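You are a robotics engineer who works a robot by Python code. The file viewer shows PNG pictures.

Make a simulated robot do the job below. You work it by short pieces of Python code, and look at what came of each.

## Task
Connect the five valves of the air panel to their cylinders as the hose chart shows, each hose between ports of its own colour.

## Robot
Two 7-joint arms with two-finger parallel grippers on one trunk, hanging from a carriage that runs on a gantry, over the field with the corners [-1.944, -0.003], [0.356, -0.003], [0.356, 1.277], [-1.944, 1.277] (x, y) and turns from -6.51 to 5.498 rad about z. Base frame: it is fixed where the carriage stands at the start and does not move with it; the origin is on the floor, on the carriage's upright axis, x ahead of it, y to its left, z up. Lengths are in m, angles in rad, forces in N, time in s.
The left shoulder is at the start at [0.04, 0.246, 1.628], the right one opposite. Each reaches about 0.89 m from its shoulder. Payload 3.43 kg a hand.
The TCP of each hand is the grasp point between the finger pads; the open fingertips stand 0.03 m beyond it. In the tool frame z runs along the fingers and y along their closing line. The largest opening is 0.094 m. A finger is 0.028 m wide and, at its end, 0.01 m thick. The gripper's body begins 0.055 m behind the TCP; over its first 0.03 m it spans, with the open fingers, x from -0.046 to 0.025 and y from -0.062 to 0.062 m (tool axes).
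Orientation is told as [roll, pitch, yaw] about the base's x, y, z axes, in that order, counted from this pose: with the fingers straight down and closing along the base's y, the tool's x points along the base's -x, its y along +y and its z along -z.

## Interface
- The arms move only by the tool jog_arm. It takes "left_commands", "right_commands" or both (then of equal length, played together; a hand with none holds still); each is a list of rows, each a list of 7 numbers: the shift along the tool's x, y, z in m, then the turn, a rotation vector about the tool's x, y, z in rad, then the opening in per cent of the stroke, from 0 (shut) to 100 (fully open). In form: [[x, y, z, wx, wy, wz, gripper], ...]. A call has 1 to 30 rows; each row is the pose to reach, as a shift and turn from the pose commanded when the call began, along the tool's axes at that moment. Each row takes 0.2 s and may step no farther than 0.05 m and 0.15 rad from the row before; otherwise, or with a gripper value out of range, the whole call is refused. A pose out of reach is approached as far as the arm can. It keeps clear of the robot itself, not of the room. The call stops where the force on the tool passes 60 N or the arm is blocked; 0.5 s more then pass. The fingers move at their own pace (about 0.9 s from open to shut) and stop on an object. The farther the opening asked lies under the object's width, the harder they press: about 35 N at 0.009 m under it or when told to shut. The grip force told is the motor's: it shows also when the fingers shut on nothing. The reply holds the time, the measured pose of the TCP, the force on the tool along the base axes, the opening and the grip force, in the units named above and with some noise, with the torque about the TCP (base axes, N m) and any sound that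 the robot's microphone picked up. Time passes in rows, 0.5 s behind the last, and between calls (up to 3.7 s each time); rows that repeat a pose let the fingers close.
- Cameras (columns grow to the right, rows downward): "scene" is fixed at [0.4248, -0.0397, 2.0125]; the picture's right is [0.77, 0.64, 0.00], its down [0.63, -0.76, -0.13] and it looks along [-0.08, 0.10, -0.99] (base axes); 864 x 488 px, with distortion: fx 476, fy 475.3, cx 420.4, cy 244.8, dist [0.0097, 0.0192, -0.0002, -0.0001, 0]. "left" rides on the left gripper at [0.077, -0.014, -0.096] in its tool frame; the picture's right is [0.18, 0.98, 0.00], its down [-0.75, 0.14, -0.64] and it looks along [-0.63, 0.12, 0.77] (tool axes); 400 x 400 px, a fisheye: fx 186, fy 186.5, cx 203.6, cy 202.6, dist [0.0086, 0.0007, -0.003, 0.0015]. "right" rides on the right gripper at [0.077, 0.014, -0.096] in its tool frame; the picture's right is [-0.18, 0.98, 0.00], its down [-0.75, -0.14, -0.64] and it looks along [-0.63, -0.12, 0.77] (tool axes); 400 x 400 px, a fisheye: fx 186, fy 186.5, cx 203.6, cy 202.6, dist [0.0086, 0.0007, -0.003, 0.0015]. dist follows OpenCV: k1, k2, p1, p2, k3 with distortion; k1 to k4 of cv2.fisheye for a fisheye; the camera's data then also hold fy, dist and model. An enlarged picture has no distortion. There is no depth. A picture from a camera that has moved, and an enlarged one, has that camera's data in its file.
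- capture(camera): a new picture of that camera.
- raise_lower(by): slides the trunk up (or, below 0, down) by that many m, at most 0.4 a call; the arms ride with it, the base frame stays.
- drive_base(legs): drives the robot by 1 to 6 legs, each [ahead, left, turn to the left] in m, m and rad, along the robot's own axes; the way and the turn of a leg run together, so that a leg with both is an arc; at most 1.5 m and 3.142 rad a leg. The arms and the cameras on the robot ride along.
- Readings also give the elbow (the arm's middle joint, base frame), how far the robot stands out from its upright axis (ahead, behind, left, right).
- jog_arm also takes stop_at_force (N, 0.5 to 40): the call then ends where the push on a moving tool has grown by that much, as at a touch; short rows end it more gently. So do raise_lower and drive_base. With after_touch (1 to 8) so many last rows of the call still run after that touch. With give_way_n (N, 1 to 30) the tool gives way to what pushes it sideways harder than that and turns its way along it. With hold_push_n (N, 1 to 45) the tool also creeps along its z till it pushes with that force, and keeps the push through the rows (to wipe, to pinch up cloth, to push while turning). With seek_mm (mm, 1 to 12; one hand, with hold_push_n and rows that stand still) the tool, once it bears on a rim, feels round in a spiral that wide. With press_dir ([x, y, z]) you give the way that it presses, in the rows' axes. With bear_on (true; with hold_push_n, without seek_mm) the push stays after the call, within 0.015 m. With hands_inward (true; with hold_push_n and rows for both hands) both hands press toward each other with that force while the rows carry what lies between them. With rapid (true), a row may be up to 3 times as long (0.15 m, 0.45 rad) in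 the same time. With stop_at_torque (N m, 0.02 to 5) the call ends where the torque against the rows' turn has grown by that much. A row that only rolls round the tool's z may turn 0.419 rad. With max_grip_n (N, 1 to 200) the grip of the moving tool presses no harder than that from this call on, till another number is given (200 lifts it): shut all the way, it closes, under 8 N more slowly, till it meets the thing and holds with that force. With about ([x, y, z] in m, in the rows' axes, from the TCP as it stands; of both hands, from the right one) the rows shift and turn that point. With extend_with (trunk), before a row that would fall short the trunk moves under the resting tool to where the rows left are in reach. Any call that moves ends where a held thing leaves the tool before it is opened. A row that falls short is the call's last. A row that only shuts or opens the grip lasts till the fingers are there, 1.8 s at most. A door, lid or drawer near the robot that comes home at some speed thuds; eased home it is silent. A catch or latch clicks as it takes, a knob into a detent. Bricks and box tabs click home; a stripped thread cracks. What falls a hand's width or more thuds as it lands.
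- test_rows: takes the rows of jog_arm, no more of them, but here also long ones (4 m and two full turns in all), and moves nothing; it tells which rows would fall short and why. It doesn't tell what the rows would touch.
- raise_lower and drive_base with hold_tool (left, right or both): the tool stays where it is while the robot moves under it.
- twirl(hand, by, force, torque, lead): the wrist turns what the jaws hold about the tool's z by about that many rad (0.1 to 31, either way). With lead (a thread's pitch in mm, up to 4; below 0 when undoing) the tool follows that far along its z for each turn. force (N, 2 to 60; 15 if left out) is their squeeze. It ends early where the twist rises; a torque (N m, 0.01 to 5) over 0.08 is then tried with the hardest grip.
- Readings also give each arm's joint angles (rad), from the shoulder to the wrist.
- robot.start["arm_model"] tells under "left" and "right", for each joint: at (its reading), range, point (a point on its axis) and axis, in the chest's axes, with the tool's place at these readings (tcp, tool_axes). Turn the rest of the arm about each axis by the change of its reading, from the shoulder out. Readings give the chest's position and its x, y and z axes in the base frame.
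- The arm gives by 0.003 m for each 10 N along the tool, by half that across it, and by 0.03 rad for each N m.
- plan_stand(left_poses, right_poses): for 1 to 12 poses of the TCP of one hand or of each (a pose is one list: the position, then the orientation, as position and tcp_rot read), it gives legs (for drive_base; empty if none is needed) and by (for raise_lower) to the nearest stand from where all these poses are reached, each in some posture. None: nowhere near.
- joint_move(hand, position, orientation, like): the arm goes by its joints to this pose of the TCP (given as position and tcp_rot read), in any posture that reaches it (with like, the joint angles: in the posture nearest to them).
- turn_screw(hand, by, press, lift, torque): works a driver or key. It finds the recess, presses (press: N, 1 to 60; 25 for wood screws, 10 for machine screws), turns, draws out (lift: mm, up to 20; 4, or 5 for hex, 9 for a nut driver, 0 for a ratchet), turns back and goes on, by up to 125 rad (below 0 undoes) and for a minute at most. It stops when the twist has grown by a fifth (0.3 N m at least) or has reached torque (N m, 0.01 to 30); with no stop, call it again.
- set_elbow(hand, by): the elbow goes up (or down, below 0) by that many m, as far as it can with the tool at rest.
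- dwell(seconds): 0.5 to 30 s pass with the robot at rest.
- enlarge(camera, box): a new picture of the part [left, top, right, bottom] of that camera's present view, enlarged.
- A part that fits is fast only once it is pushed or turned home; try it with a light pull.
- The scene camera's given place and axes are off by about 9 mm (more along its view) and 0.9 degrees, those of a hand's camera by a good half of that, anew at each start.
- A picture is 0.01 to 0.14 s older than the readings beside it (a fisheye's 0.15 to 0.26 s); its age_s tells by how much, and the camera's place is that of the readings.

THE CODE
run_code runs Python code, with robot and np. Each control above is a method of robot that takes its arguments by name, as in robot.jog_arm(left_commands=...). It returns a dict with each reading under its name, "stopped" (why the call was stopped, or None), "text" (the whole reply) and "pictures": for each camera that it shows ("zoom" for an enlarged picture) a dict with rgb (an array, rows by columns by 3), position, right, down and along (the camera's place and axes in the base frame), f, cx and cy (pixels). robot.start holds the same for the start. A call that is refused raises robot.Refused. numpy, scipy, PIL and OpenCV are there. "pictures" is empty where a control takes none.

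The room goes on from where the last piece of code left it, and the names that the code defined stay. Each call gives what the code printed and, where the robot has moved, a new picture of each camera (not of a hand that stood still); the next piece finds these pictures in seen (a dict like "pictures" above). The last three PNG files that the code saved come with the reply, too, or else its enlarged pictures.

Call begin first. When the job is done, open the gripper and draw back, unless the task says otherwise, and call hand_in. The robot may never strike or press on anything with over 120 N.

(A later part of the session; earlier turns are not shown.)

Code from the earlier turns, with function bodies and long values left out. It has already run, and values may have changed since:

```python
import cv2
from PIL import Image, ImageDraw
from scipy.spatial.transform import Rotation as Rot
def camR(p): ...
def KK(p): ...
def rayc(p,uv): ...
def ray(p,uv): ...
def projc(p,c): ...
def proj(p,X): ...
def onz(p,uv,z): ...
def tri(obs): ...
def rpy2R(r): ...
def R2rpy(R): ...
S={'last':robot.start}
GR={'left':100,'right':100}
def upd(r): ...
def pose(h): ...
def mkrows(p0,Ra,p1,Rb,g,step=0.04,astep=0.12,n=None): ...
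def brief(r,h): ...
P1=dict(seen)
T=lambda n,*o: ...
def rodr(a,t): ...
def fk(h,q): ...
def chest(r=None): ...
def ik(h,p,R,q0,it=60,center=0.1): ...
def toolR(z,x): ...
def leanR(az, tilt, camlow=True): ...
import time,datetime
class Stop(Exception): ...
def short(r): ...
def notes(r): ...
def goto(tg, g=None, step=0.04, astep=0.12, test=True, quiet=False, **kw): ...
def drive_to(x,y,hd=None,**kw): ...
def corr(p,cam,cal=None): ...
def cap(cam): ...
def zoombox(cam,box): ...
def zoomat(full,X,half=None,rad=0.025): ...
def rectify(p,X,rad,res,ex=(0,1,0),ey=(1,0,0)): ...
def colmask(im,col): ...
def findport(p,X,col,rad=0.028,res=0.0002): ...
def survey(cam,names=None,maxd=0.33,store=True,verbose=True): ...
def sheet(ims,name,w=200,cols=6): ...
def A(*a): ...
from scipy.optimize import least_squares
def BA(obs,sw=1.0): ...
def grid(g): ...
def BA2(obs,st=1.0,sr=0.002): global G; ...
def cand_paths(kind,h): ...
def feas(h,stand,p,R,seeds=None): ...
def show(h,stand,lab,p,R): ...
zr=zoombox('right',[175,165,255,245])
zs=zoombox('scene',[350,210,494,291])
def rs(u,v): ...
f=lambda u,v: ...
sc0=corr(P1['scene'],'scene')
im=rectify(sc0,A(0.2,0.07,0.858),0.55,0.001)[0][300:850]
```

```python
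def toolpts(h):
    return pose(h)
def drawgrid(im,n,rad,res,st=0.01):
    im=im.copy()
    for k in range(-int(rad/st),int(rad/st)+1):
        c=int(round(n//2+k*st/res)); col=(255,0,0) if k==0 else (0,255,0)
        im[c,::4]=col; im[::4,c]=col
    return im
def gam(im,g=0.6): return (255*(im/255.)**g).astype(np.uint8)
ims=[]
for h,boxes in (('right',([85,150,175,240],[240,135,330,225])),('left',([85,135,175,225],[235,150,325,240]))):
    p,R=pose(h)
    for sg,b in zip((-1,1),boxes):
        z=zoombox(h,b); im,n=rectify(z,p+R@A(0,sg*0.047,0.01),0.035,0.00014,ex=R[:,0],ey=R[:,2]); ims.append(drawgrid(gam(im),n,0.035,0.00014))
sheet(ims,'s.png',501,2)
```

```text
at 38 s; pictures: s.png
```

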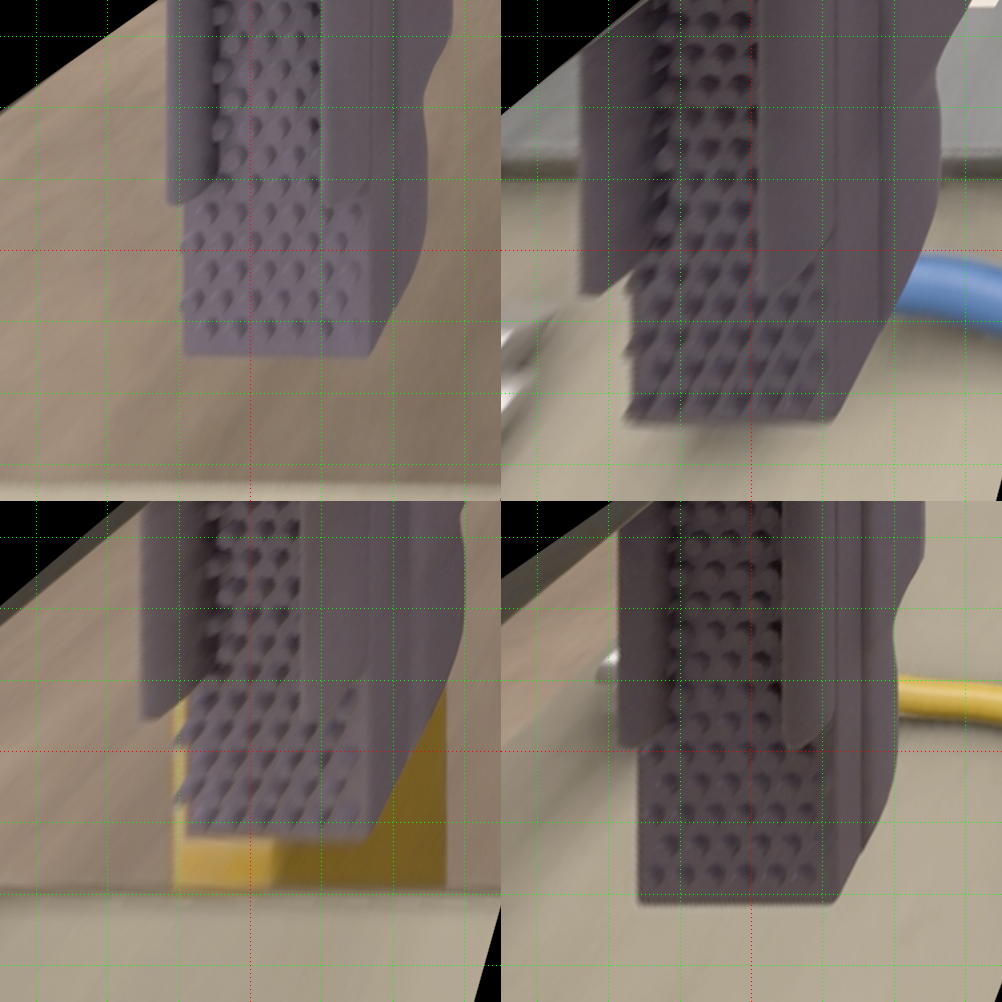

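```python
HC=A(-0.0056,0,0.028); ST=A(1,0,1)/np.sqrt(2); UT=A(1,0,-1)/np.sqrt(2)
def tp(c,R): return (np.array(c)-R@HC,R)
def marg(h,stand,c,R):
    p,R=tp(c,R); x,y,hd,zc_=stand; C=Rot.from_euler('z',hd).as_matrix(); pc=C.T@(p-A(x,y,zc_)); Rc=C.T@R; best=(-1,None)
    for j7,j3 in ((-1.5,-0.8),(0,-0.5),(1.5,0)):
        q,e,m=ik(h,pc,Rc,[0.1,0.3,j3,1.2,0,-1,j7],it=50)
        if e<0.002:
            m=min(m,2*(q[3]-0.3),1.85-abs(q[5]))
            if m>best[0]: best=(m,q)
    return best
t0=time.time()
PL=leanR(-90,45,False);PR=leanR(90,45,False)
for zc_ in (1.628,1.56):
  for x in (0.0,0.1,0.2):
    st=(x,0.345,0,zc_)
    print(st,[round(marg(h,st,c,R)[0],2) for h,c,R in [('left',A(.25,.568,.859),PL),('left',A(.40,.568,.859),PL),('right',A(.25,.122,.859),PR),('right',A(.4,.122,.859),PR),
      ('left',A(.3,.45,1.1),leanR(90,45)),('right',A(.3,.2,1.1),leanR(-90,45)),('left',A(.13,.41,.935),leanR(30,45)),('left',A(.13,.41,1.1),leanR(30,45)),('right',A(-.01,.17,.935),leanR(-90,45)),('right',A(-.01,.17,1.1),leanR(-90,45))]])
print('blue')
for zc_ in (1.628,1.56):
 for hd in (0,-0.3,-0.6):
  for x in (0.1,0.2):
    st=(x,0.0,hd,zc_)
    print(st,[round(marg(h,st,c,R)[0],2) for h,c,R in [('left',A(.25,.04,.859),PL),('left',A(.40,.04,.859),PL),('right',A(.25,-.403,.859),PR),('right',A(.4,-.403,.859),PR)]])
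print(time.time()-t0)
```

```text
(0.0, 0.345, 0, 1.628) [np.float64(0.41), -1, np.float64(0.41), -1, np.float64(0.58), np.float64(0.58), np.float64(0.36), np.float64(0.4), np.float64(0.72), np.float64(0.37)]
(0.1, 0.345, 0, 1.628) [np.float64(0.42), np.float64(0.45), np.float64(0.42), np.float64(0.45), np.float64(0.48), np.float64(0.49), np.float64(0.39), np.float64(0.41), np.float64(0.63), np.float64(0.46)]
(0.2, 0.345, 0, 1.628) [np.float64(0.41), np.float64(0.45), np.float64(0.41), np.float64(0.45), np.float64(0.37), np.float64(0.37), np.float64(0.44), np.float64(0.42), np.float64(0.55), np.float64(0.59)]
(0.0, 0.345, 0, 1.56) [np.float64(0.13), np.float64(0.38), np.float64(0.13), np.float64(0.38), np.float64(0.46), np.float64(0.48), np.float64(0.4), np.float64(0.39), np.float64(0.67), -1]
(0.1, 0.345, 0, 1.56) [np.float64(0.08), np.float64(0.19), np.float64(0.08), np.float64(0.19), np.float64(0.26), np.float64(0.27), np.float64(0.41), np.float64(0.27), np.float64(0.64), -1]
(0.2, 0.345, 0, 1.56) [np.float64(0.07), np.float64(0.1), np.float64(0.07), np.float64(0.1), np.float64(0.13), np.float64(0.16), np.float64(0.43), np.float64(0.19), np.float64(0.58), -1]
blue
(0.1, 0.0, 0, 1.628) [-1, -1, np.float64(0.63), np.float64(0.68)]
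(0.2, 0.0, 0, 1.628) [-1, -1, np.float64(0.59), np.float64(0.63)]
(0.1, 0.0, -0.3, 1.628) [np.float64(0.16), -1, np.float64(0.68), np.float64(0.28)]
(0.2, 0.0, -0.3, 1.628) [np.float64(0.1), np.float64(-0.02), np.float64(0.57), np.float64(0.66)]
(0.1, 0.0, -0.6, 1.628) [np.float64(0.29), np.float64(0.33), np.float64(0.62), -1]
(0.2, 0.0, -0.6, 1.628) [np.float64(0.21), np.float64(0.32), np.float64(0.61), np.float64(0.51)]
(0.1, 0.0, 0, 1.56) [np.float64(0.06), np.float64(0.06), np.float64(0.37), np.float64(0.41)]
(0.2, 0.0, 0, 1.56) [np.float64(0.02), np.float64(0.1), np.float64(0.36), np.float64(0.38)]
(0.1, 0.0, -0.3, 1.56) [np.float64(0.01), np.float64(0.17), np.float64(0.41), np.float64(0.49)]
(0.2, 0.0, -0.3, 1.56) [np.float64(0.01), np.float64(0.02), np.float64(0.38), np.float64(0.42)]
(0.1, 0.0, -0.6, 1.56) [np.float64(0.0), np.float64(0.03), np.float64(0.5), np.float64(0.45)]
(0.2, 0.0, -0.6, 1.56) [np.float64(0.03), np.float64(0.0), np.float64(0.41), np.float64(0.53)]
5.405965566635132
at 38 s; pictures: none, as the robot has not moved
```

```python
goto({'left':(A(0.30,0.30,1.03),leanR(180,0)),'right':(A(0.27,-0.08,1.03),leanR(270,0))},quiet=True)
goto({'left':(A(0.26,0.28,1.03),leanR(90,0))},quiet=True)
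drive_to(0.1,0.345)
upd(robot.dwell(seconds=1))
tl=tp(A(0.4025,0.568,0.92),PL);tr=tp(A(0.4025,0.122,0.92),PR)
n=12
print(robot.test_rows(left_commands=mkrows(*pose('left'),*tl,28,n=n),right_commands=mkrows(*pose('right'),*tr,28,n=n))['text'])
print(S['last']['text'])
```

```text
drive [0.1, 0.3452, 1.6291] [0.0993, 0.3407, 0.006] None []
every row is in reach
time_s: 47.8
left_position: [0.4172, 0.4723, 1.0287]
left_tcp_rot: [0.003, -0.002, -1.568]
left_contact_force: [-0.6, -0.1, -0.3]
left_mean force: [0.04, -0.06, -0.15]
left_torque: [0.0, 0.01, 0.0]
left_grip_width: 0.0941
left_grasp_force: 0.0
left_joint angles: [0.021, 0.279, -0.506, 1.585, -1.175, -1.297, 0.106]
left_elbow: [0.1723, 0.6696, 1.2999]
right_position: [0.4249, 0.114, 1.0287]
right_tcp_rot: [0.006, -0.005, 1.567]
right_contact_force: [0.4, -0.4, 0.3]
right_mean force: [-0.02, -0.08, -0.15]
right_torque: [-0.05, -0.01, 0.01]
right_grip_width: 0.094
right_grasp_force: 0.1
right_joint angles: [0.01, 0.499, -0.426, 1.614, -1.251, -1.08, 0.124]
right_elbow: [0.1758, -0.0528, 1.3247]
trunk travel left (down, up): [-0.781, 0.0]
robot x, y, heading: [0.0996, 0.341, 0.006]
stands out: [0.385, 0.094, 0.401, 0.477]
chest position: [0.1003, 0.3455, 1.6291]
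chest axes: [[1.0, 0.0071, 0.0], [-0.0071, 1.0, 0.0], [0.0, 0.0, 1.0]]
at 48 s; pictures: scene, right, left
```

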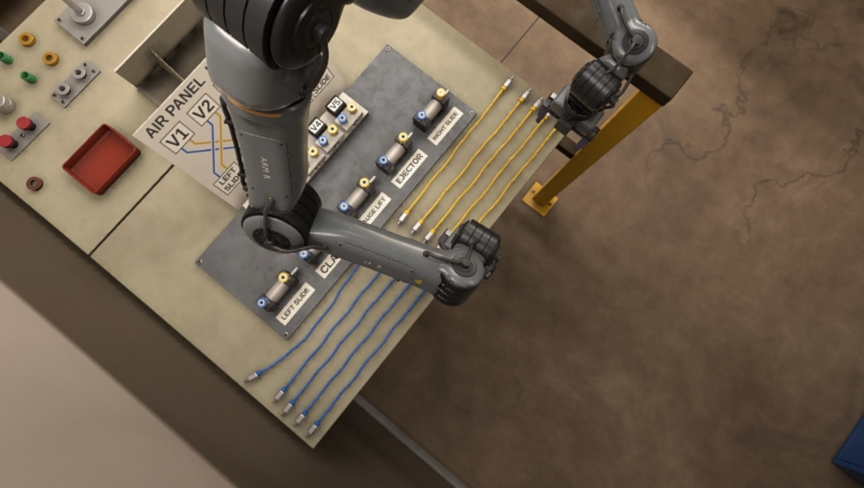

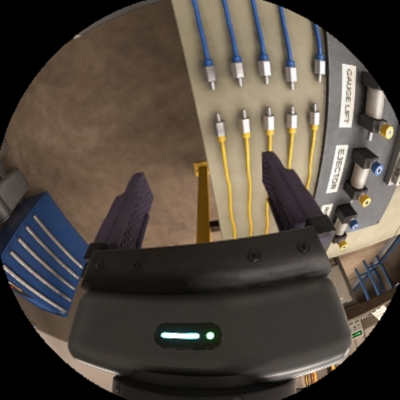

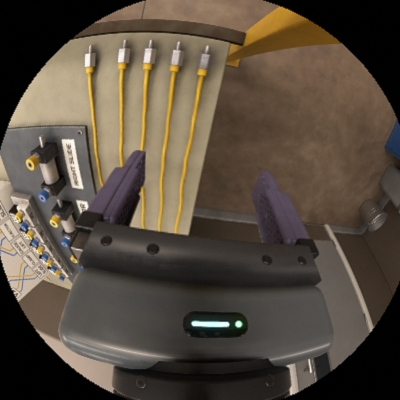

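```python
def boxd(P,lo,hi): return np.linalg.norm(np.maximum(0,np.maximum(np.array(lo)-P,P-np.array(hi))),axis=1)
CH0=A(-0.066,0,0.85);CHu=A(-0.6,0,0.8);CHn=A(0.8,0,0.6)
def armpts(h,q,c,C):
    p,R,Pj,_=fk(h,q); W=c+Pj@C.T; p=c+C@p; R=C@R; pts=[];rad=[]
    for a,b,r in ((W[1],W[3],0.06),(W[3],W[4],0.055),(W[4],W[5],0.055),(W[5],p-0.08*R[:,2],0.055)):
        for t in np.linspace(0,1,8): pts.append(a+(b-a)*t);rad.append(r)
    pts.append(p+R@A(0.077,0,-0.096));rad.append(0.035)
    return np.array(pts),np.array(rad)
def clear(h,q=None,c=None,C=None):
    if q is None: q=S['last'][h+'_joint angles']
    if c is None: c,C=chest()
    P,r=armpts(h,q,c,C)
    rail=min((boxd(P,(-2,0.61,0.98),(0.56,0.72,1.10))-r).min(),(boxd(P,(0.49,0.62,0),(0.56,0.71,1.1))-r).min())
    Q=np.c_[(P-CH0)@CHn,P[:,1],(P-CH0)@CHu]; ch=(boxd(Q,(-0.02,-0.16,0),(0,0.33,0.33))-r).min()
    return round(rail,3),round(ch,3)
def armgap():
    c,C=chest();a,ra=armpts('left',S['last']['left_joint angles'],c,C);b,rb=armpts('right',S['last']['right_joint angles'],c,C)
    return round((np.linalg.norm(a[:,None]-b[None],axis=2)-ra[:,None]-rb[None]).min(),3)
def status():
    r=S['last']
    for h in('left','right'): print(h,'q',r[h+'_joint angles'],'elbow',r[h+'_elbow'],'clear rail/chart',*clear(h))
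    print('arm gap',armgap(),'t',r['time_s'])
status()
goto({'left':tp(A(0.4025,0.53,0.96),leanR(-90,25,False)),'right':tp(A(0.4025,0.122,0.96),leanR(90,25,False))},g={'left':30,'right':30}); status()
goto({'left':tp(A(0.4025,0.568,0.905),PL),'right':tp(A(0.4025,0.122,0.905),PR)}); status()
```

```text
left q [0.021, 0.279, -0.506, 1.585, -1.175, -1.297, 0.106] elbow [0.1723, 0.6696, 1.2999] clear rail/chart 0.03 0.51
right q [0.01, 0.499, -0.426, 1.614, -1.251, -1.08, 0.124] elbow [0.1758, -0.0528, 1.3247] clear rail/chart 0.441 0.418
arm gap 0.249 t 47.8
left p [0.3997, 0.5242, 0.9886] rot [0.002, 0.438, -1.569] F [0.0, 0.6, 0.1] T [-0.01, 0.0, 0.0] w 0.0284 gf 0.1 STOP: None
right p [0.4028, 0.1282, 0.9874] rot [-0.001, 0.444, 1.571] F [0.9, 0.1, -0.1] T [0.0, -0.04, 0.02] w 0.0277 gf 0.0 STOP: None
left q [0.141, 0.318, -0.819, 1.391, -0.969, -1.562, 0.157] elbow [0.2077, 0.677, 1.3041] clear rail/chart 0.022 0.48
right q [0.126, 0.398, -0.789, 1.426, -1.005, -1.513, 0.173] elbow [0.2047, -0.0123, 1.313] clear rail/chart 0.349 0.435
arm gap 0.124 t 49.1
left p [0.4036, 0.5514, 0.9297] rot [0.0, 0.787, -1.569] F [-1.3, 0.0, -0.6] T [-0.01, -0.02, 0.0] w 0.0284 gf 0.0 STOP: None
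right p [0.4021, 0.1371, 0.9301] rot [-0.005, 0.779, 1.566] F [1.0, 0.3, 0.1] T [-0.03, 0.01, 0.02] w 0.0277 gf 0.0 STOP: None
left q [0.356, 0.154, -1.203, 0.853, -0.714, -1.553, 0.166] elbow [0.2662, 0.6155, 1.3152] clear rail/chart 0.036 0.459
right q [0.344, 0.173, -1.185, 0.883, -0.726, -1.562, 0.182] elbow [0.2676, 0.0719, 1.3132] clear rail/chart 0.283 0.433
arm gap 0.036 t 50.1
at 50 s; pictures: scene, right, left
```

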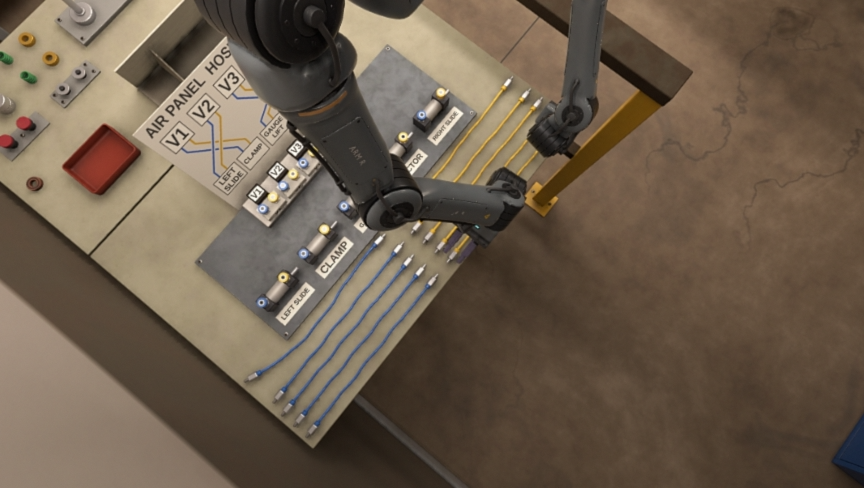

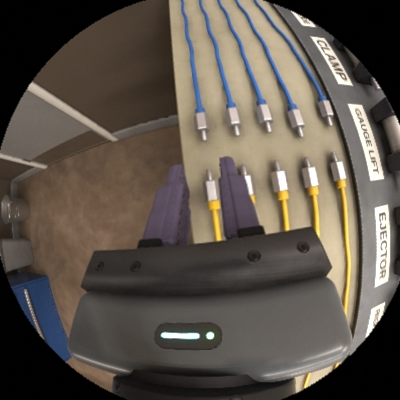

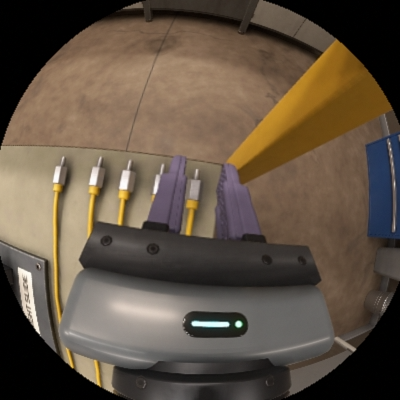

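```python
RH=0.016/np.sqrt(3); LH=0.011; RS_=0.0034; LT=0.024; RC=0.00625; LC=0.020
def plug_edges(c,M,o):
    # M columns: s (stem direction), u (normal of one flat), w. returns points, tangents of edges visible from o
    oc=M.T@(o-c); P=[];Tn=[]
    ang=np.radians(30+60*np.arange(6)); V=np.c_[np.zeros(6),np.cos(ang),np.sin(ang)]*(RH-0.0001)
    fa=np.radians(60*np.arange(6)); N=np.c_[np.zeros(6),np.cos(fa),np.sin(fa)]; dist=np.linalg.norm(oc)
    vis=(N@oc-0.008)>0.08*dist
    def seg(a,b,n):
        for t in np.linspace(0.12,0.88,n): P.append(a+(b-a)*t);Tn.append((b-a)/np.linalg.norm(b-a))
    e=A(1,0,0)
    for k in range(6):
        if vis[k] or vis[(k+1)%6]: seg(V[k]-LH*e,V[k]+LH*e,9)
        for sg in(1,-1):
            if vis[k] or sg*oc[0]-LH>0.1*dist: seg(V[k-1]+sg*LH*e,V[k]+sg*LH*e,5)
    r=A(0,oc[1],oc[2]);r/=np.linalg.norm(r);w=np.cross(e,r); n0=len(P)
    for sg in(1,-1):
        seg(LH*e+sg*RS_*w,(LT-0.001)*e+sg*RS_*w,8); seg(-LH*e+sg*RC*w,-(LC-0.001)*e+sg*RC*w,5)
    for x,rr,sg in((LT,RS_-0.0005,1),(-LC,RC-0.0003,-1)):
        side=1 if (oc[0]-x)*sg<0 else -1
        for a in(-0.7,-0.35,0,0.35,0.7):
            P.append(x*e+rr*(side*r*np.cos(a)+w*np.sin(a)));Tn.append(-side*r*np.sin(a)+w*np.cos(a))
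    P=np.array(P);Tn=np.array(Tn); ok=np.ones(len(P),bool)
    D=oc-P;D/=np.linalg.norm(D,axis=1)[:,None]
    for t in np.arange(0.0015,0.04,0.001):
        Q=P+D*t; inh=(np.abs(Q[:,0])<LH)&((Q@N.T).max(1)<0.008); rad=np.hypot(Q[:,1],Q[:,2])
        inc=(Q[:,0]<-LH)&(Q[:,0]>-LC)&(rad<RC-0.0003); ins=(Q[:,0]>LH)&(Q[:,0]<LT)&(rad<RS_-0.0003)
        inh[:n0]=False; ok&=~(inh|inc|ins)
    return P[ok],Tn[ok]
YOFF={'left':-0.0015,'right':-0.0018}
def finger_occ(h,Pw,o,hp=None,w=None):
    p,R=hp or pose(h); w=S['last'][h+'_grip_width'] if w is None else w
    P=(Pw-p)@R; oo=R.T@(o-p); occ=np.zeros(len(P),bool)
    for t in np.linspace(0.0,0.8,80):
        Q=P+(oo-P)*t; y=np.abs(Q[:,1]-YOFF[h]); inner=w/2-0.0008-0.002*(Q[:,2]<0.008)
        occ|=(np.abs(Q[:,0])<0.0155)&(Q[:,2]<0.0315)&(y>inner)&(y<w/2+0.012+0.3*(0.03-Q[:,2]))
    return occ
def fitplug(views,c0,M0,sig=(3,3,3,6,6,6),wins=(3,2,1.2,0.8,0.5,0.5),occ=None,name=None):
    # views: list of corrected zoom pictures; sig: prior in mm/deg along s,u,w and about s,u,w
    sig=np.r_[np.array(sig[:3])/1000,np.radians(sig[3:])]; x=np.zeros(6)
    def po(x): return c0+M0@x[:3],M0@Rot.from_rotvec(x[3:]).as_matrix()
    gims=[]
    for z in views:
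        pxmm=z['f']/np.linalg.norm(c0-z['position'])/1000
        gims.append((cv2.GaussianBlur(np.sqrt(z['rgb'].astype(np.float32)+8),(0,0),max(0.8,0.18*pxmm)),pxmm))
    for win in wins:
        c,M=po(x); data=[]
        for z,(g,pxmm) in zip(views,gims):
            P,Tn=plug_edges(c,M,z['position']); Pw=c+P@M.T
            if occ is not None:
                k=~occ(Pw,z); P,Tn,Pw=P[k],Tn[k],Pw[k]
            u=proj(z,Pw); t=proj(z,Pw+1e-4*Tn@M.T)-u; t/=np.linalg.norm(t,axis=1)[:,None]; nrm=np.c_[-t[:,1],t[:,0]]
            ds=np.arange(-win*pxmm-1,win*pxmm+1.01,0.5); prof=0
            for a in(-0.3,0,0.3):
                Q=(u[:,None]+ds[None,:,None]*nrm[:,None]+a*pxmm*t[:,None]).astype(np.float32)
                prof=prof+cv2.remap(g,Q[...,0],Q[...,1],cv2.INTER_LINEAR,borderMode=cv2.BORDER_REPLICATE)/3
            gr=np.linalg.norm(prof[:,4:]-prof[:,:-4],axis=2)*pxmm/2; dd=ds[2:-2]
            sc=np.sqrt(gr)*np.exp(-0.5*(dd/(win*pxmm*0.9))**2); pk=np.zeros_like(gr,bool); pk[:,1:-1]=(gr[:,1:-1]>=gr[:,2:])&(gr[:,1:-1]>=gr[:,:-2])
            j=np.argmax(sc*pk,1); i=np.arange(len(j)); wt=np.clip(gr[i,j]/2.0,0,1)*pk[i,j]
            H,W=g.shape[:2]; wt*=(u[:,0]>3)&(u[:,0]<W-4)&(u[:,1]>3)&(u[:,1]<H-4)
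            data.append((z,P,u+nrm*dd[j][:,None],nrm,wt,pxmm))
        def res(x):
            c,M=po(x); return np.concatenate([((proj(z,c+P@M.T)-m)*nrm).sum(1)/pxmm*wt for z,P,m,nrm,wt,pxmm in data]+[x/sig*0.3])
        s=least_squares(res,x,loss='cauchy',f_scale=max(0.2,win/4),x_scale=sig); x=s.x
    c,M=po(x); r=np.abs(res(x)[:-6]); wts=np.concatenate([d[4] for d in data]); q=float((wts*(r<0.25)).sum()/len(wts))
    ims=[]
    for z,P,m,nrm,wt,pxmm in data:
        k=2; im=cv2.resize(gam(z['rgb'],0.8),None,fx=k,fy=k,interpolation=cv2.INTER_CUBIC)
        for u in proj(z,c+P@M.T): cv2.circle(im,tuple(np.round((u+0.5)*k-0.5).astype(int).tolist()),2,(255,0,0),-1)
        ims.append(im)
    return c,M,q,ims
def frame(s,u=(0,0,1)):
    s=np.array(s,float);s/=np.linalg.norm(s);u=np.array(u,float);u-=s*(u@s);u/=np.linalg.norm(u);return np.c_[s,u,np.cross(s,u)]
def see_table_plug(h,c0,s0):
    z=zoomat(cap(h),c0,rad=0.034); best=None; M0=frame(s0)
    for a,b in((0,0),(3,0),(-3,0),(0,3),(0,-3)):
        r=fitplug([z],c0+M0@A(a,0,b)/1000,M0,sig=(5,1.0,5,1,8,1),occ=lambda P,z:finger_occ(h,P,z['position']))
        if best is None or r[2]>best[2]: best=r
    return best
upd(robot.dwell(seconds=0.5))
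fl=see_table_plug('left',A(0.4025,0.568,0.859),(0,1,0)); fr=see_table_plug('right',A(0.4025,0.122,0.859),(0,-1,0))
for f_ in(fl,fr): print(f_[0],f_[1][:,0],f_[2])
sheet(fl[3]+fr[3],'s.png',700,2)
```

```text
[0.4025 0.5653 0.856 ] [ 0.0025  1.     -0.0092] 0.923324892671464
[0.4012 0.1234 0.857 ] [-0.     -1.     -0.0012] 0.8629209964470217
at 51 s; pictures: scene, s.png
```

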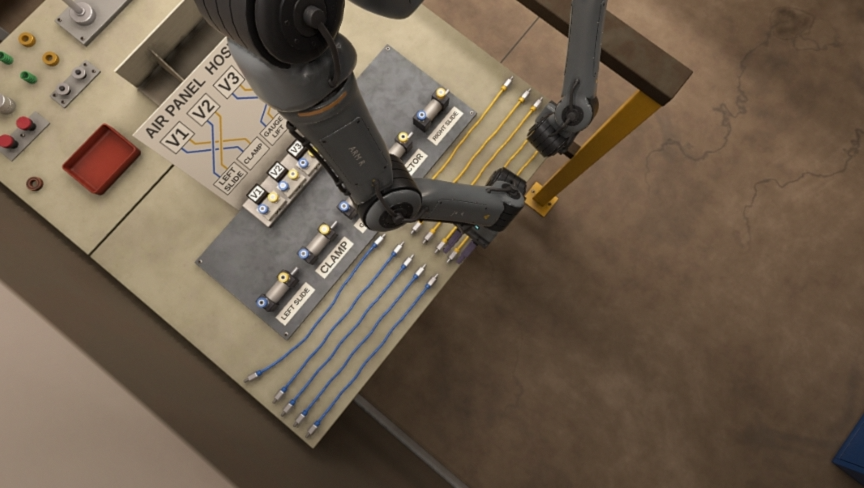

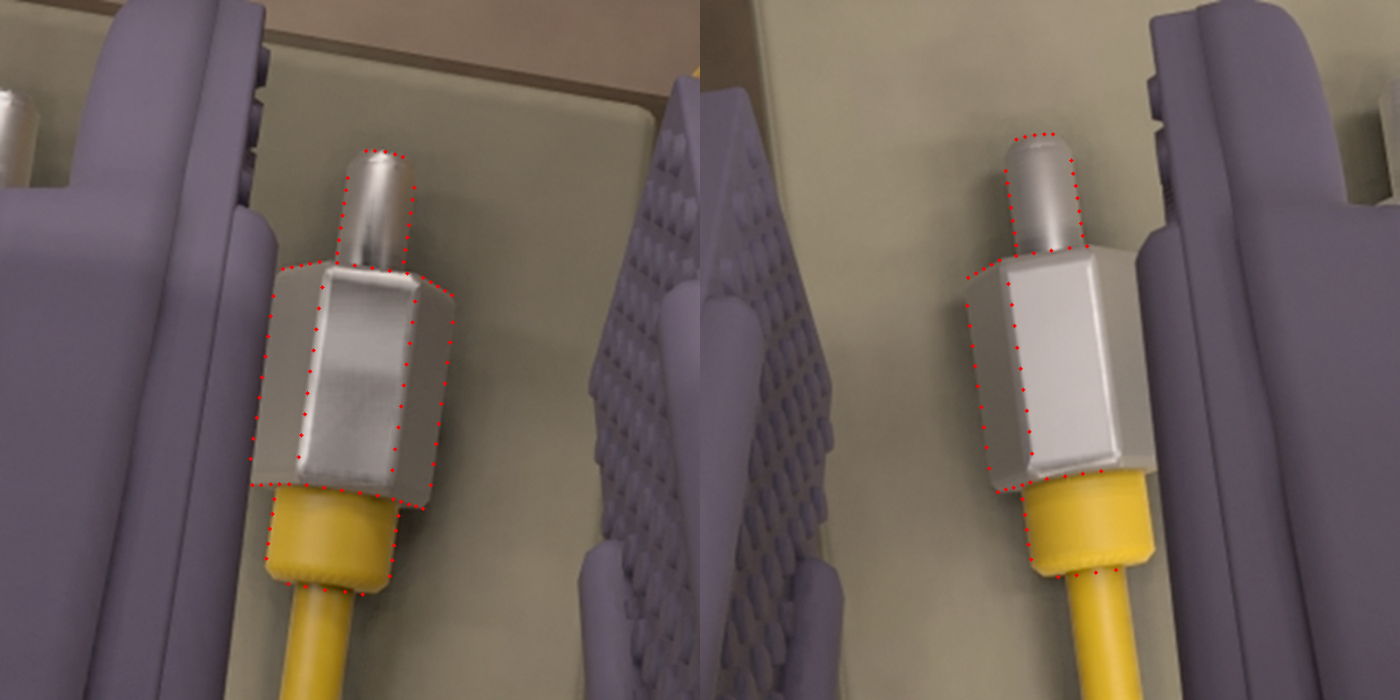

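```python
def pickR(s):
    s=np.array([s[0],s[1],0.]);s/=np.linalg.norm(s);up=A(0,0,1)
    return toolR(s-up,s+up)
def tph(h,c,R): return (np.array(c)-R@(HC+A(0,YOFF[h],0)),R)
def hexc(h):
    p,R=pose(h); return p+R@(HC+A(0,YOFF[h],0))
F={'left':fl,'right':fr}
goto({h:tph(h,A(F[h][0][0],F[h][0][1],0.875),pickR(F[h][1][:,0])) for h in F},g={'left':29,'right':29},step=0.015)
upd(robot.dwell(seconds=0.5))
for h in F:
    F[h]=see_table_plug(h,F[h][0],F[h][1][:,0]*A(1,1,0)); print(h,F[h][0],F[h][1][:,0],F[h][2],'err',(hexc(h)-F[h][0])*1000)
goto({h:tph(h,A(F[h][0][0],F[h][0][1],0.865),pickR(F[h][1][:,0])) for h in F},step=0.005)
upd(robot.dwell(seconds=0.5))
for h in F:
    F[h]=see_table_plug(h,F[h][0],F[h][1][:,0]*A(1,1,0)); print(h,F[h][0],F[h][1][:,0],F[h][2],'err',(hexc(h)-F[h][0])*1000)
sheet(F['left'][3]+F['right'][3],'s.png',700,2); status()
```

```text
left p [0.4027, 0.5497, 0.8972] rot [-0.004, 0.787, -1.582] F [0.1, 0.1, 0.2] T [0.03, 0.01, 0.0] w 0.0273 gf 0.1 STOP: None
right p [0.4004, 0.1413, 0.8992] rot [0.005, 0.786, 1.571] F [0.1, 0.4, 0.6] T [0.02, 0.04, 0.01] w 0.0277 gf 0.0 STOP: None
left [0.4024 0.5652 0.8547] [-0.0002  1.      0.0025] 0.8454908882477029 err [-1.1252  0.6331 18.7274]
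right [0.4029 0.1228 0.8564] [-0.0031 -1.      0.0068] 0.8167776505487179 err [-0.9054  2.7309 19.0655]
left p [0.4041, 0.5489, 0.8899] rot [0.004, 0.786, -1.568] F [-0.7, 0.1, -0.4] T [0.01, -0.02, -0.03] w 0.0273 gf 0.0 STOP: None
right p [0.4014, 0.1394, 0.8876] rot [0.007, 0.786, 1.573] F [0.6, 0.2, -0.4] T [-0.03, 0.01, 0.04] w 0.0277 gf 0.1 STOP: None
left [0.403  0.5659 0.8554] [0.0014 1.     0.0033] 0.7811980708928496 err [-0.6461 -1.2038 10.6759]
right [0.402  0.1228 0.8563] [-0.002  -1.      0.0019] 0.8238387881458851 err [1.2138 0.482  7.6584]
left q [0.408, 0.009, -1.346, 0.527, -0.529, -1.344, 0.065] elbow [0.2793, 0.5677, 1.3183] clear rail/chart 0.039 0.449
right q [0.398, 0.028, -1.335, 0.545, -0.541, -1.347, 0.079] elbow [0.2811, 0.1241, 1.3169] clear rail/chart 0.282 0.421
arm gap 0.032 t 53.9
at 54 s; pictures: scene, right, left, s.png
```

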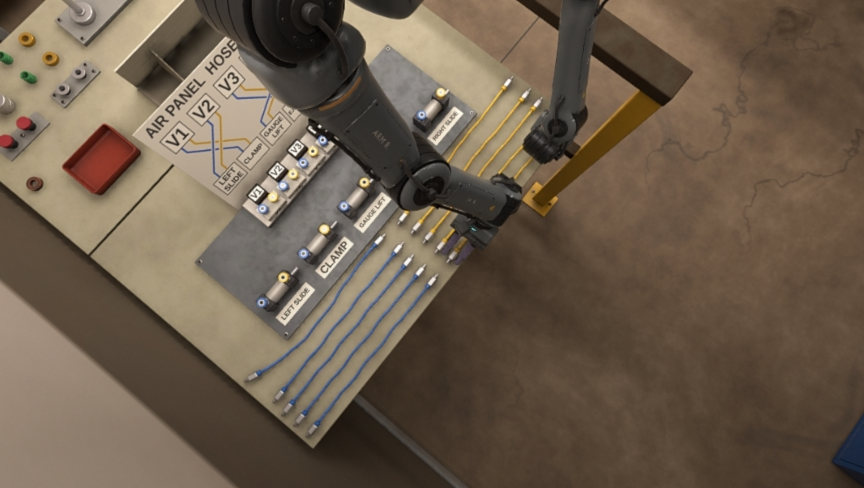

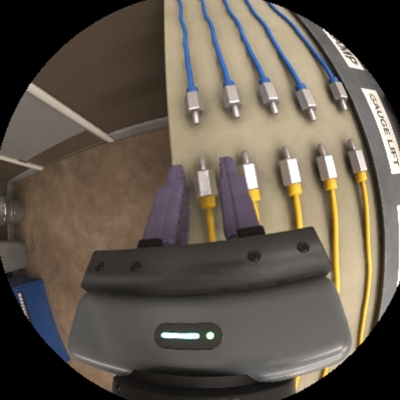

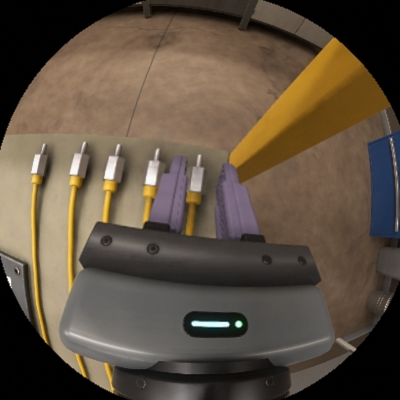

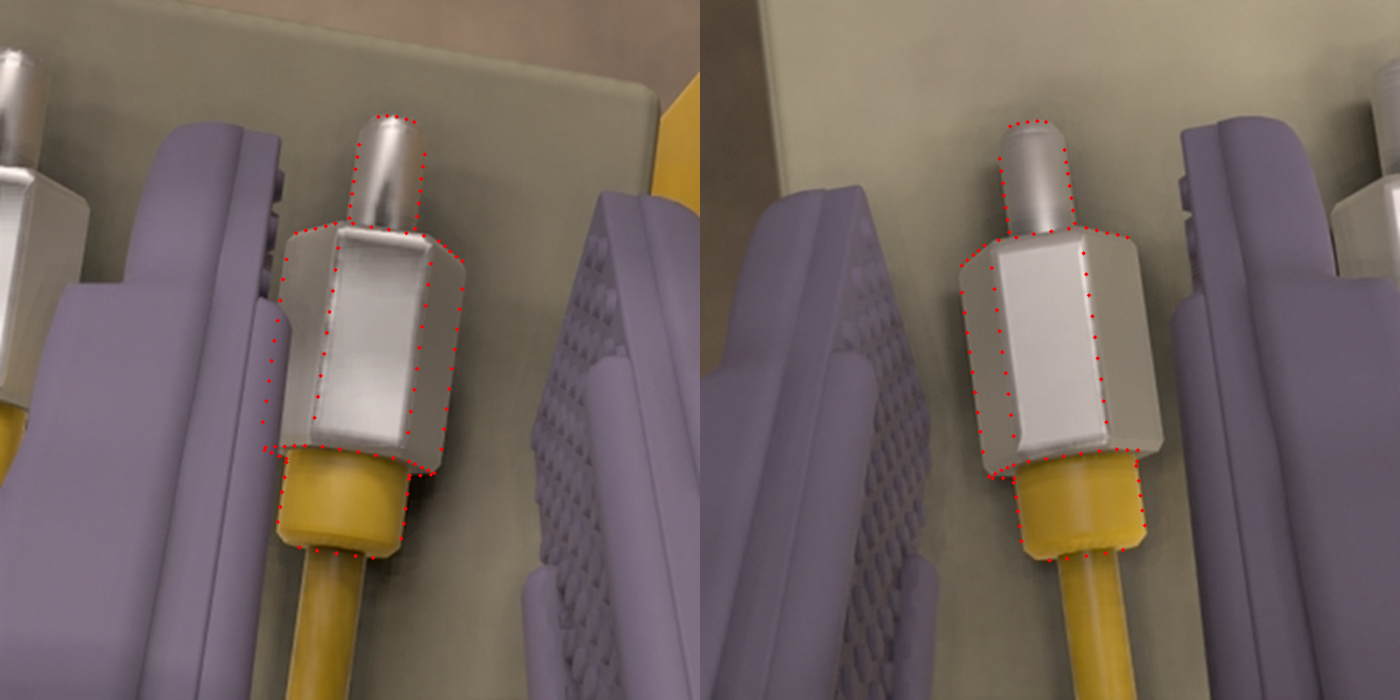

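```python
ims=[]
for h in ('left','right'):
    p,R=pose(h); z=zoomat(cap(h),p+R@A(0.0135,0,0.03),rad=0.024)
    im,n=rectify(z,p+R@A(0.0135,0,0.025),0.02,0.00005,ex=R[:,1],ey=-R[:,2]); ims.append(drawgrid(gam(im),n,0.02,0.00005,0.005))
sheet(ims,'s.png',801,2)
```

```text
at 54 s; pictures: s.png
```

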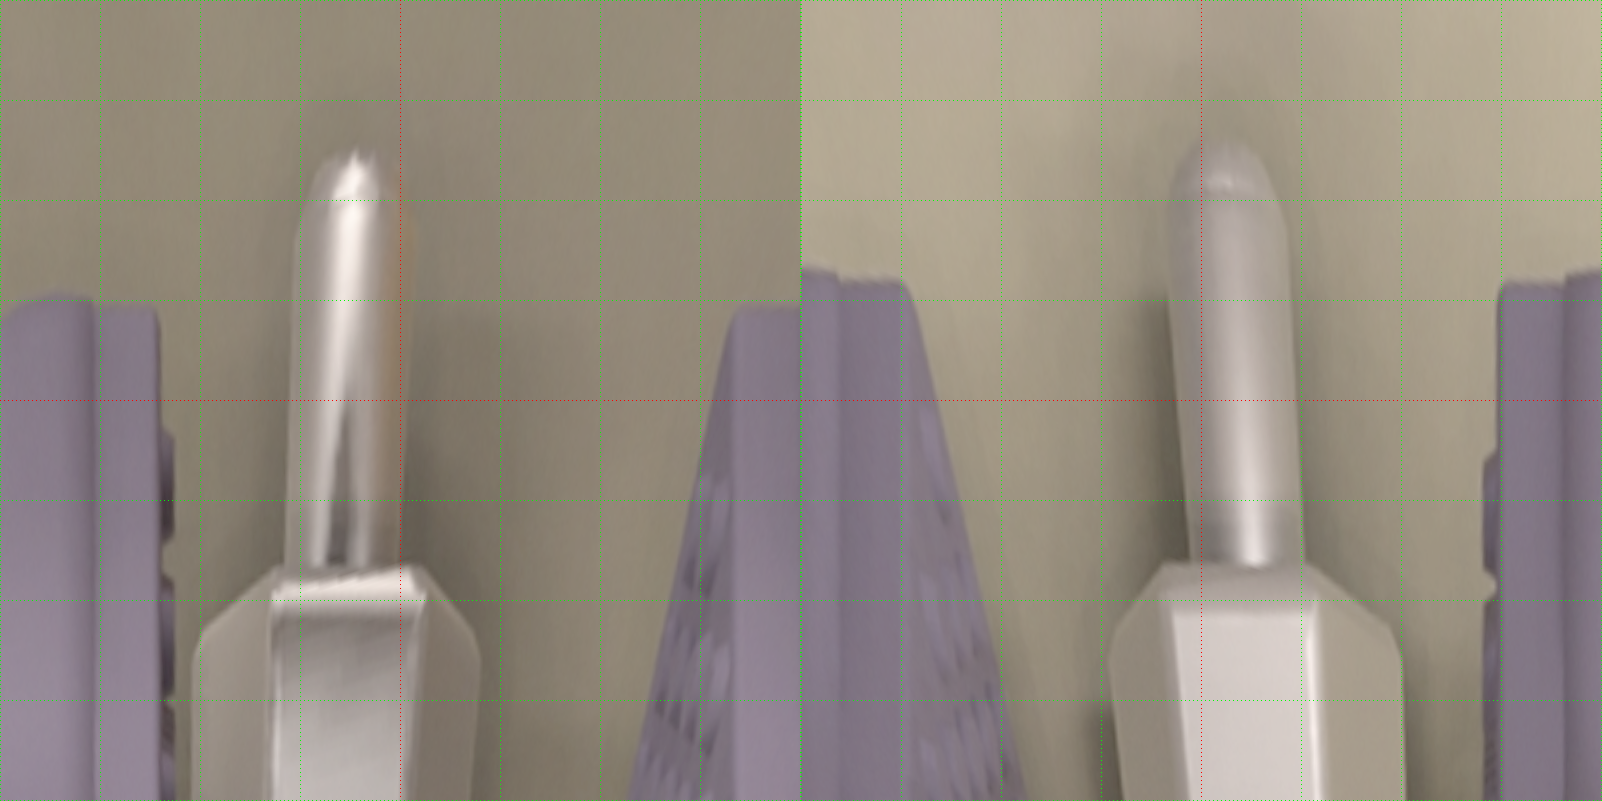

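```python
YOFF={'left':0.0023,'right':0.0001}
def nudge(h,d,g=None,n=None,hold=0,w=None,**kw):
    p,R=pose(h)
    if g is not None: GR[h]=g
    d=R.T@np.array(d,float); w=np.zeros(3) if w is None else R.T@np.array(w,float)
    if n is None: n=max(1,int(np.ceil(max(np.linalg.norm(d)/0.01,np.linalg.norm(w)/0.05))))
    rows=[list(map(float,np.r_[d*k/n,w*k/n,GR[h]])) for k in range(1,n+1)]; rows+=[rows[-1]]*hold
    r=upd(robot.jog_arm(**{h+'_commands':rows},**kw))
    if notes(r): print(notes(r))
    return r
for h in F:
    e=F[h][0]-hexc(h); print(h,e*1000)
    r=nudge(h,[e[0],e[1],-0.002],hold=1); print(h,(F[h][0]-hexc(h))*1000)
    r=nudge(h,[0,0,-0.012],n=24,stop_at_force=3); brief(r,h); print(h,hexc(h),(F[h][0]-hexc(h))*1000)
    r=upd(robot.dwell(seconds=0.6)); print(r[h+'_mean force'],hexc(h))
```

```text
left [ -3.1539   1.2039 -10.6866]
left [-0.2105 -0.1811 -9.106 ]
["stopped in row 15 (left hand): the force on the tool changed by as much as was asked; the commanded pose now lies on the row's line, as far along as the tool got"]
left p [0.4021, 0.5512, 0.8816] rot [0.003, 0.783, -1.565] F [-0.3, 0.5, -1.1] T [-0.01, 0.0, 0.03] w 0.0273 gf 0.1 STOP: stopped in row 15 (left hand): the force on the tool changed by as much as was asked; the commanded pose now lies on the row's line, as far along as the tool got
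left [0.4044 0.567  0.8578] [-1.3787 -1.1334 -2.4375]
[0.33, -0.29, 0.29] [0.4045 0.5656 0.8573]
right [ 0.6861 -0.3864 -7.6652]
right [-1.0139 -1.3864 -6.8652]
["stopped in row 13 (right hand): the force on the tool changed by as much as was asked; the commanded pose now lies on the row's line, as far along as the tool got"]
right p [0.4022, 0.1386, 0.8804] rot [0.005, 0.785, 1.572] F [0.8, 0.3, 0.5] T [0.0, 0.01, 0.03] w 0.0277 gf 0.0 STOP: stopped in row 13 (right hand): the force on the tool changed by as much as was asked; the commanded pose now lies on the row's line, as far along as the tool got
right [0.402  0.1228 0.8566] [-0.0139  0.0136 -0.3652]
[0.01, 0.4, -0.01] [0.4019 0.1228 0.8566]
at 63 s; pictures: scene, right, left
```

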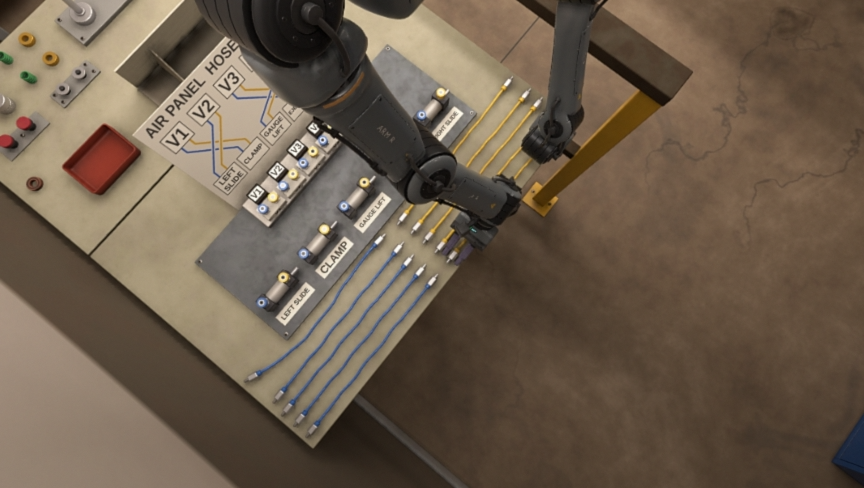

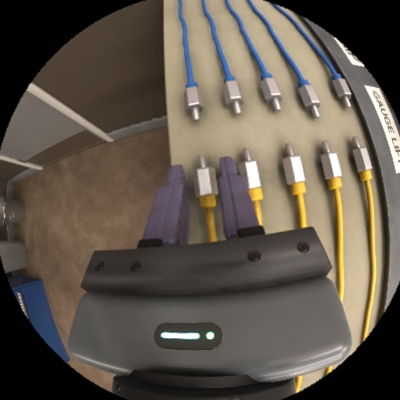

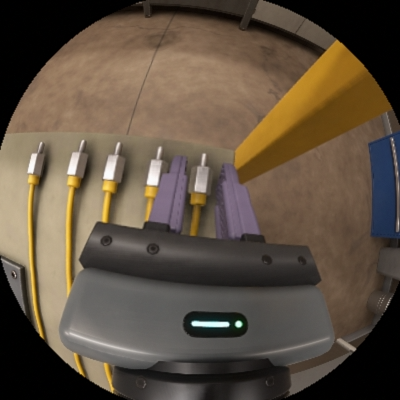

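```python
GR.update(left=0,right=0)
r=upd(robot.jog_arm(left_commands=[[0,0,0,0,0,0,0]]*3,right_commands=[[0,0,0,0,0,0,0]]*3)); print(notes(r))
for h in F: brief(r,h)
r=upd(robot.dwell(seconds=0.5))
INH={}
def see_held(h,first=False):
    p,R=pose(h); c0=p+R@(HC+A(0,YOFF[h],0)); z=zoomat(cap(h),c0+R@ST*0.002,rad=0.034); best=None
    for roll in(0,30):
      for a in(0,-2.5,2.5):
        M0=frame(R@ST,R@UT)@Rot.from_euler('x',roll,degrees=True).as_matrix()
        r=fitplug([z],c0+M0[:,0]*a/1000,M0,sig=(4,1.5,1.5,10,4,6),occ=lambda P,z:finger_occ(h,P,z['position']))
        if best is None or r[2]>best[2]: best=r
    c,M,q,ims=best; ct=R.T@(c-p); Mt=R.T@M; B=np.c_[ST,UT,A(0,1,0)]
    roll=np.degrees(np.arctan2(Mt[1,1],Mt[:,1]@UT))
    print(h,'held: d(s,u,y) mm',(B.T@(ct-HC-A(0,YOFF[h],0))*1000).round(1),'axis tilt (u,y) deg',np.degrees((B.T@Mt[:,0])[1:]).round(1),'roll',roll.round(1),'q',round(q,2),'w',S['last'][h+'_grip_width'])
    INH[h]=(ct,Mt); return ims
sheet(see_held('left')+see_held('right'),'s.png',700,2)
```

```text
[]
left p [0.4024, 0.5496, 0.8816] rot [0.004, 0.782, -1.566] F [0.2, 1.0, -0.6] T [0.0, 0.02, 0.0] w 0.0169 gf 34.5 STOP: None
right p [0.4021, 0.1387, 0.8804] rot [0.005, 0.785, 1.572] F [0.5, -0.3, -0.1] T [-0.01, 0.01, 0.01] w 0.0169 gf 35.3 STOP: None
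left held: d(s,u,y) mm [ 0.6 -2.  -0.4] axis tilt (u,y) deg [ 0.2 -0.4] roll -3.5 q 0.87 w 0.0169
right held: d(s,u,y) mm [ 0.2  0.2 -0.7] axis tilt (u,y) deg [0.1 1.1] roll 4.8 q 0.87 w 0.0169
at 65 s; pictures: scene, right, left, s.png
```

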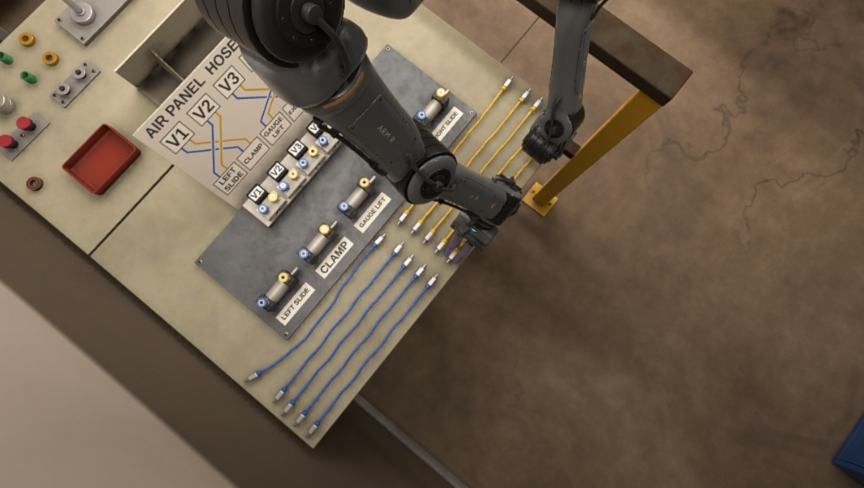

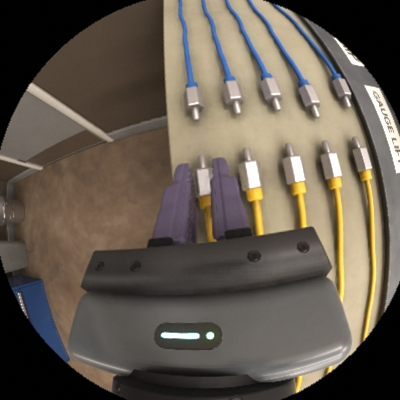

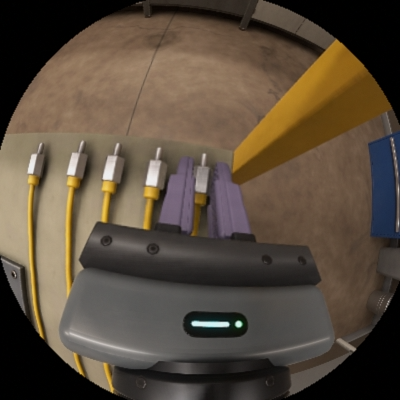

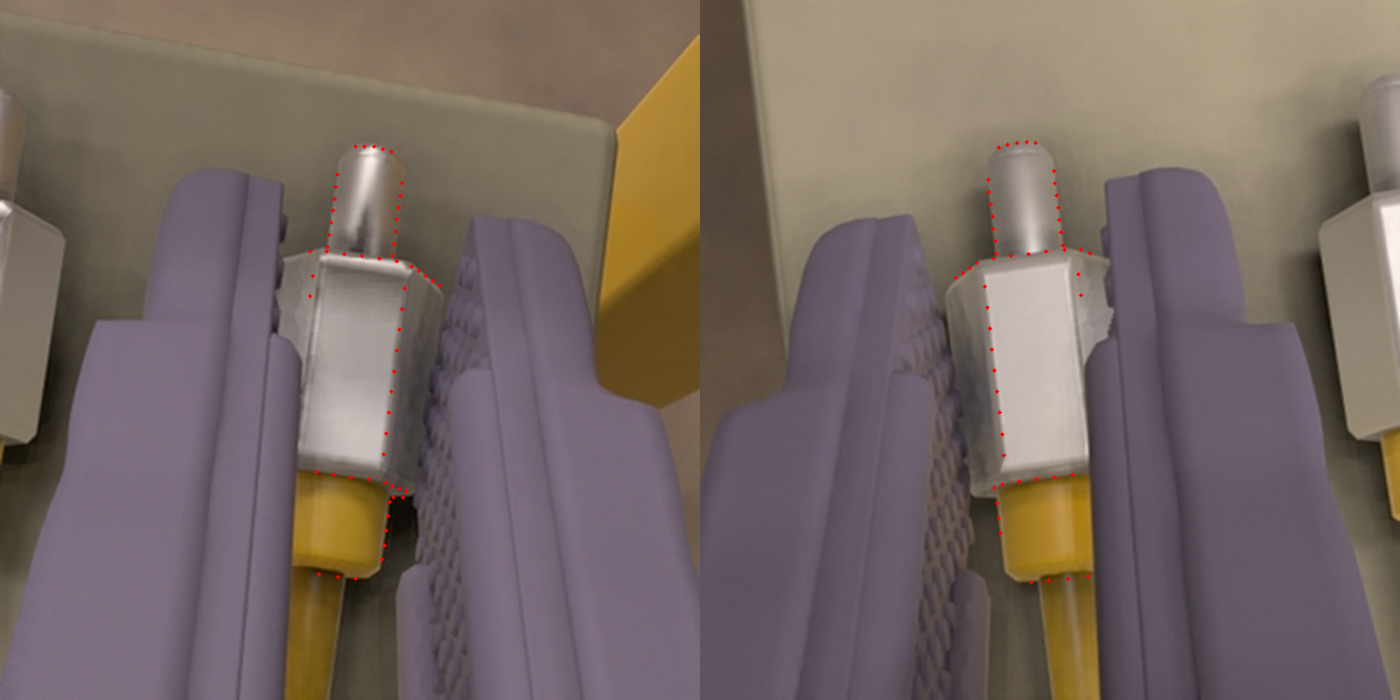

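```python
from scipy.spatial.transform import Slerp
def densify(wps,step=0.03,astep=0.11):
    # wps: list of {hand:(p,R)}; starts at present pose
    hs=list(wps[0]); cur={h:pose(h) for h in hs}; out=[]
    for w in wps:
        n=max(max(int(np.ceil(np.linalg.norm(w[h][0]-cur[h][0])/step)),int(np.ceil(Rot.from_matrix(cur[h][1].T@w[h][1]).magnitude()/astep)),1) for h in hs)
        for k in range(1,n+1):
            d={}
            for h in hs:
                (p0,Ra),(p1,Rb)=cur[h],w[h]; R=Ra@Rot.from_rotvec(Rot.from_matrix(Ra.T@Rb).as_rotvec()*k/n).as_matrix()
                c=(p0+Ra@HC)*(1-k/n)+(p1+Rb@HC)*k/n; d[h]=(c-R@HC,R)
            out.append(d)
        cur=w
    return out
def simclear(path):
    c,C=chest(); res={}
    for h in path[0]:
        q=np.array(S['last'][h+'_joint angles']); m=[9,9]
        for d in path:
            q,e,_=ik(h,C.T@(d[h][0]-c),C.T@d[h][1],q,it=12); m=np.minimum(m,clear(h,q,c,C))
        res[h]=m
    return res
def rowsfor(path):
    cmd={}
    for h in path[0]:
        p0,Ra=pose(h); cmd[h+'_commands']=[list(map(float,np.r_[Ra.T@(d[h][0]-p0),Rot.from_matrix(Ra.T@d[h][1]).as_rotvec(),GR[h]])) for d in path]
    return cmd
def follow(wps,step=0.03,astep=0.11,minclear=0.012,quiet=False,chunk=20,dry=False,**kw):
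    path=densify(wps,step,astep); sc=simclear(path)
    if not quiet or dry: print('rows',len(path),'clear',sc)
    if min(v.min() for v in sc.values())<minclear and not dry: raise Stop('clearance '+str(sc))
    if dry:
        k=max(1,int(np.ceil(len(path)/30))); print(robot.test_rows(**rowsfor(path[::-1][::k][::-1]))['text']); return
    for i in range(0,len(path),chunk):
        cmd=rowsfor(path[i:i+chunk]); t=robot.test_rows(**cmd)
        if 'every row is in reach' not in t['text']: raise Stop(f'test (from row {i}): '+t['text'])
        r=upd(robot.jog_arm(**cmd,**kw))
        if notes(r): print(notes(r))
        if r['stopped'] or short(r):
            for h in path[0]: brief(r,h)
            raise Stop(str(r['stopped']))
    if not quiet:
        for h in path[0]: brief(r,h)
    return r
def archpose(mid,beta,yaw=0,slack=0.008,chord=None):
    b=np.radians(beta); ch=chord or (0.403*(np.sin(b)/b if b>1e-6 else 1)+0.04*np.cos(b)-slack); Y=Rot.from_euler('z',yaw,degrees=True).as_matrix(); out={}
    for h,sg,Rp in(('left',1,PL),('right',-1,PR)):
        R=Y@Rot.from_euler('x',-sg*b).as_matrix()@Rp; out[h]=tph(h,np.array(mid)+Y@A(0,sg*ch/2,0),R)
    return out
mid=(hexc('left')+hexc('right'))/2; print(mid,np.linalg.norm(hexc('left')-hexc('right')))
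follow([archpose(mid+[0,0,0.02],0,slack=0.002),archpose(mid+[0,-0.01,0.05],15,slack=0.003),archpose(mid+[0,-0.03,0.07],30,slack=0.005)],step=0.015,astep=0.06)
upd(robot.dwell(seconds=0.5)); status()
sheet(see_held('left')+see_held('right'),'s.png',500,2)
```

```text
[0.4034 0.344  0.8572] 0.4424715839635349
rows 12 clear {'left': array([0.006, 0.448]), 'right': array([0.281, 0.424])}
Traceback (most recent call last):
  File "code29", line 51, in <module>
    follow([archpose(mid+[0,0,0.02],0,slack=0.002),archpose(mid+[0,-0.01,0.05],15,slack=0.003),archpose(mid+[0,-0.03,0.07],30,slack=0.005)],step=0.015,astep=0.06)
    ~~~~~~^^^^^^^^^^^^^^^^^^^^^^^^^^^^^^^^^^^^^^^^^^^^^^^^^^^^^^^^^^^^^^^^^^^^^^^^^^^^^^^^^^^^^^^^^^^^^^^^^^^^^^^^^^^^^^^^^^^^^^^^^^^^^^^^^^^^^^^^^^^^^^^^^^^^^^^^
  File "code29", line 31, in follow
    if min(v.min() for v in sc.values())<minclear and not dry: raise Stop('clearance '+str(sc))
                                                               ^^^^^^^^^^^^^^^^^^^^^^^^^^^^^^^^
Stop: clearance {'left': array([0.006, 0.448]), 'right': array([0.281, 0.424])}
at 65 s; pictures: none, as the robot has not moved
```

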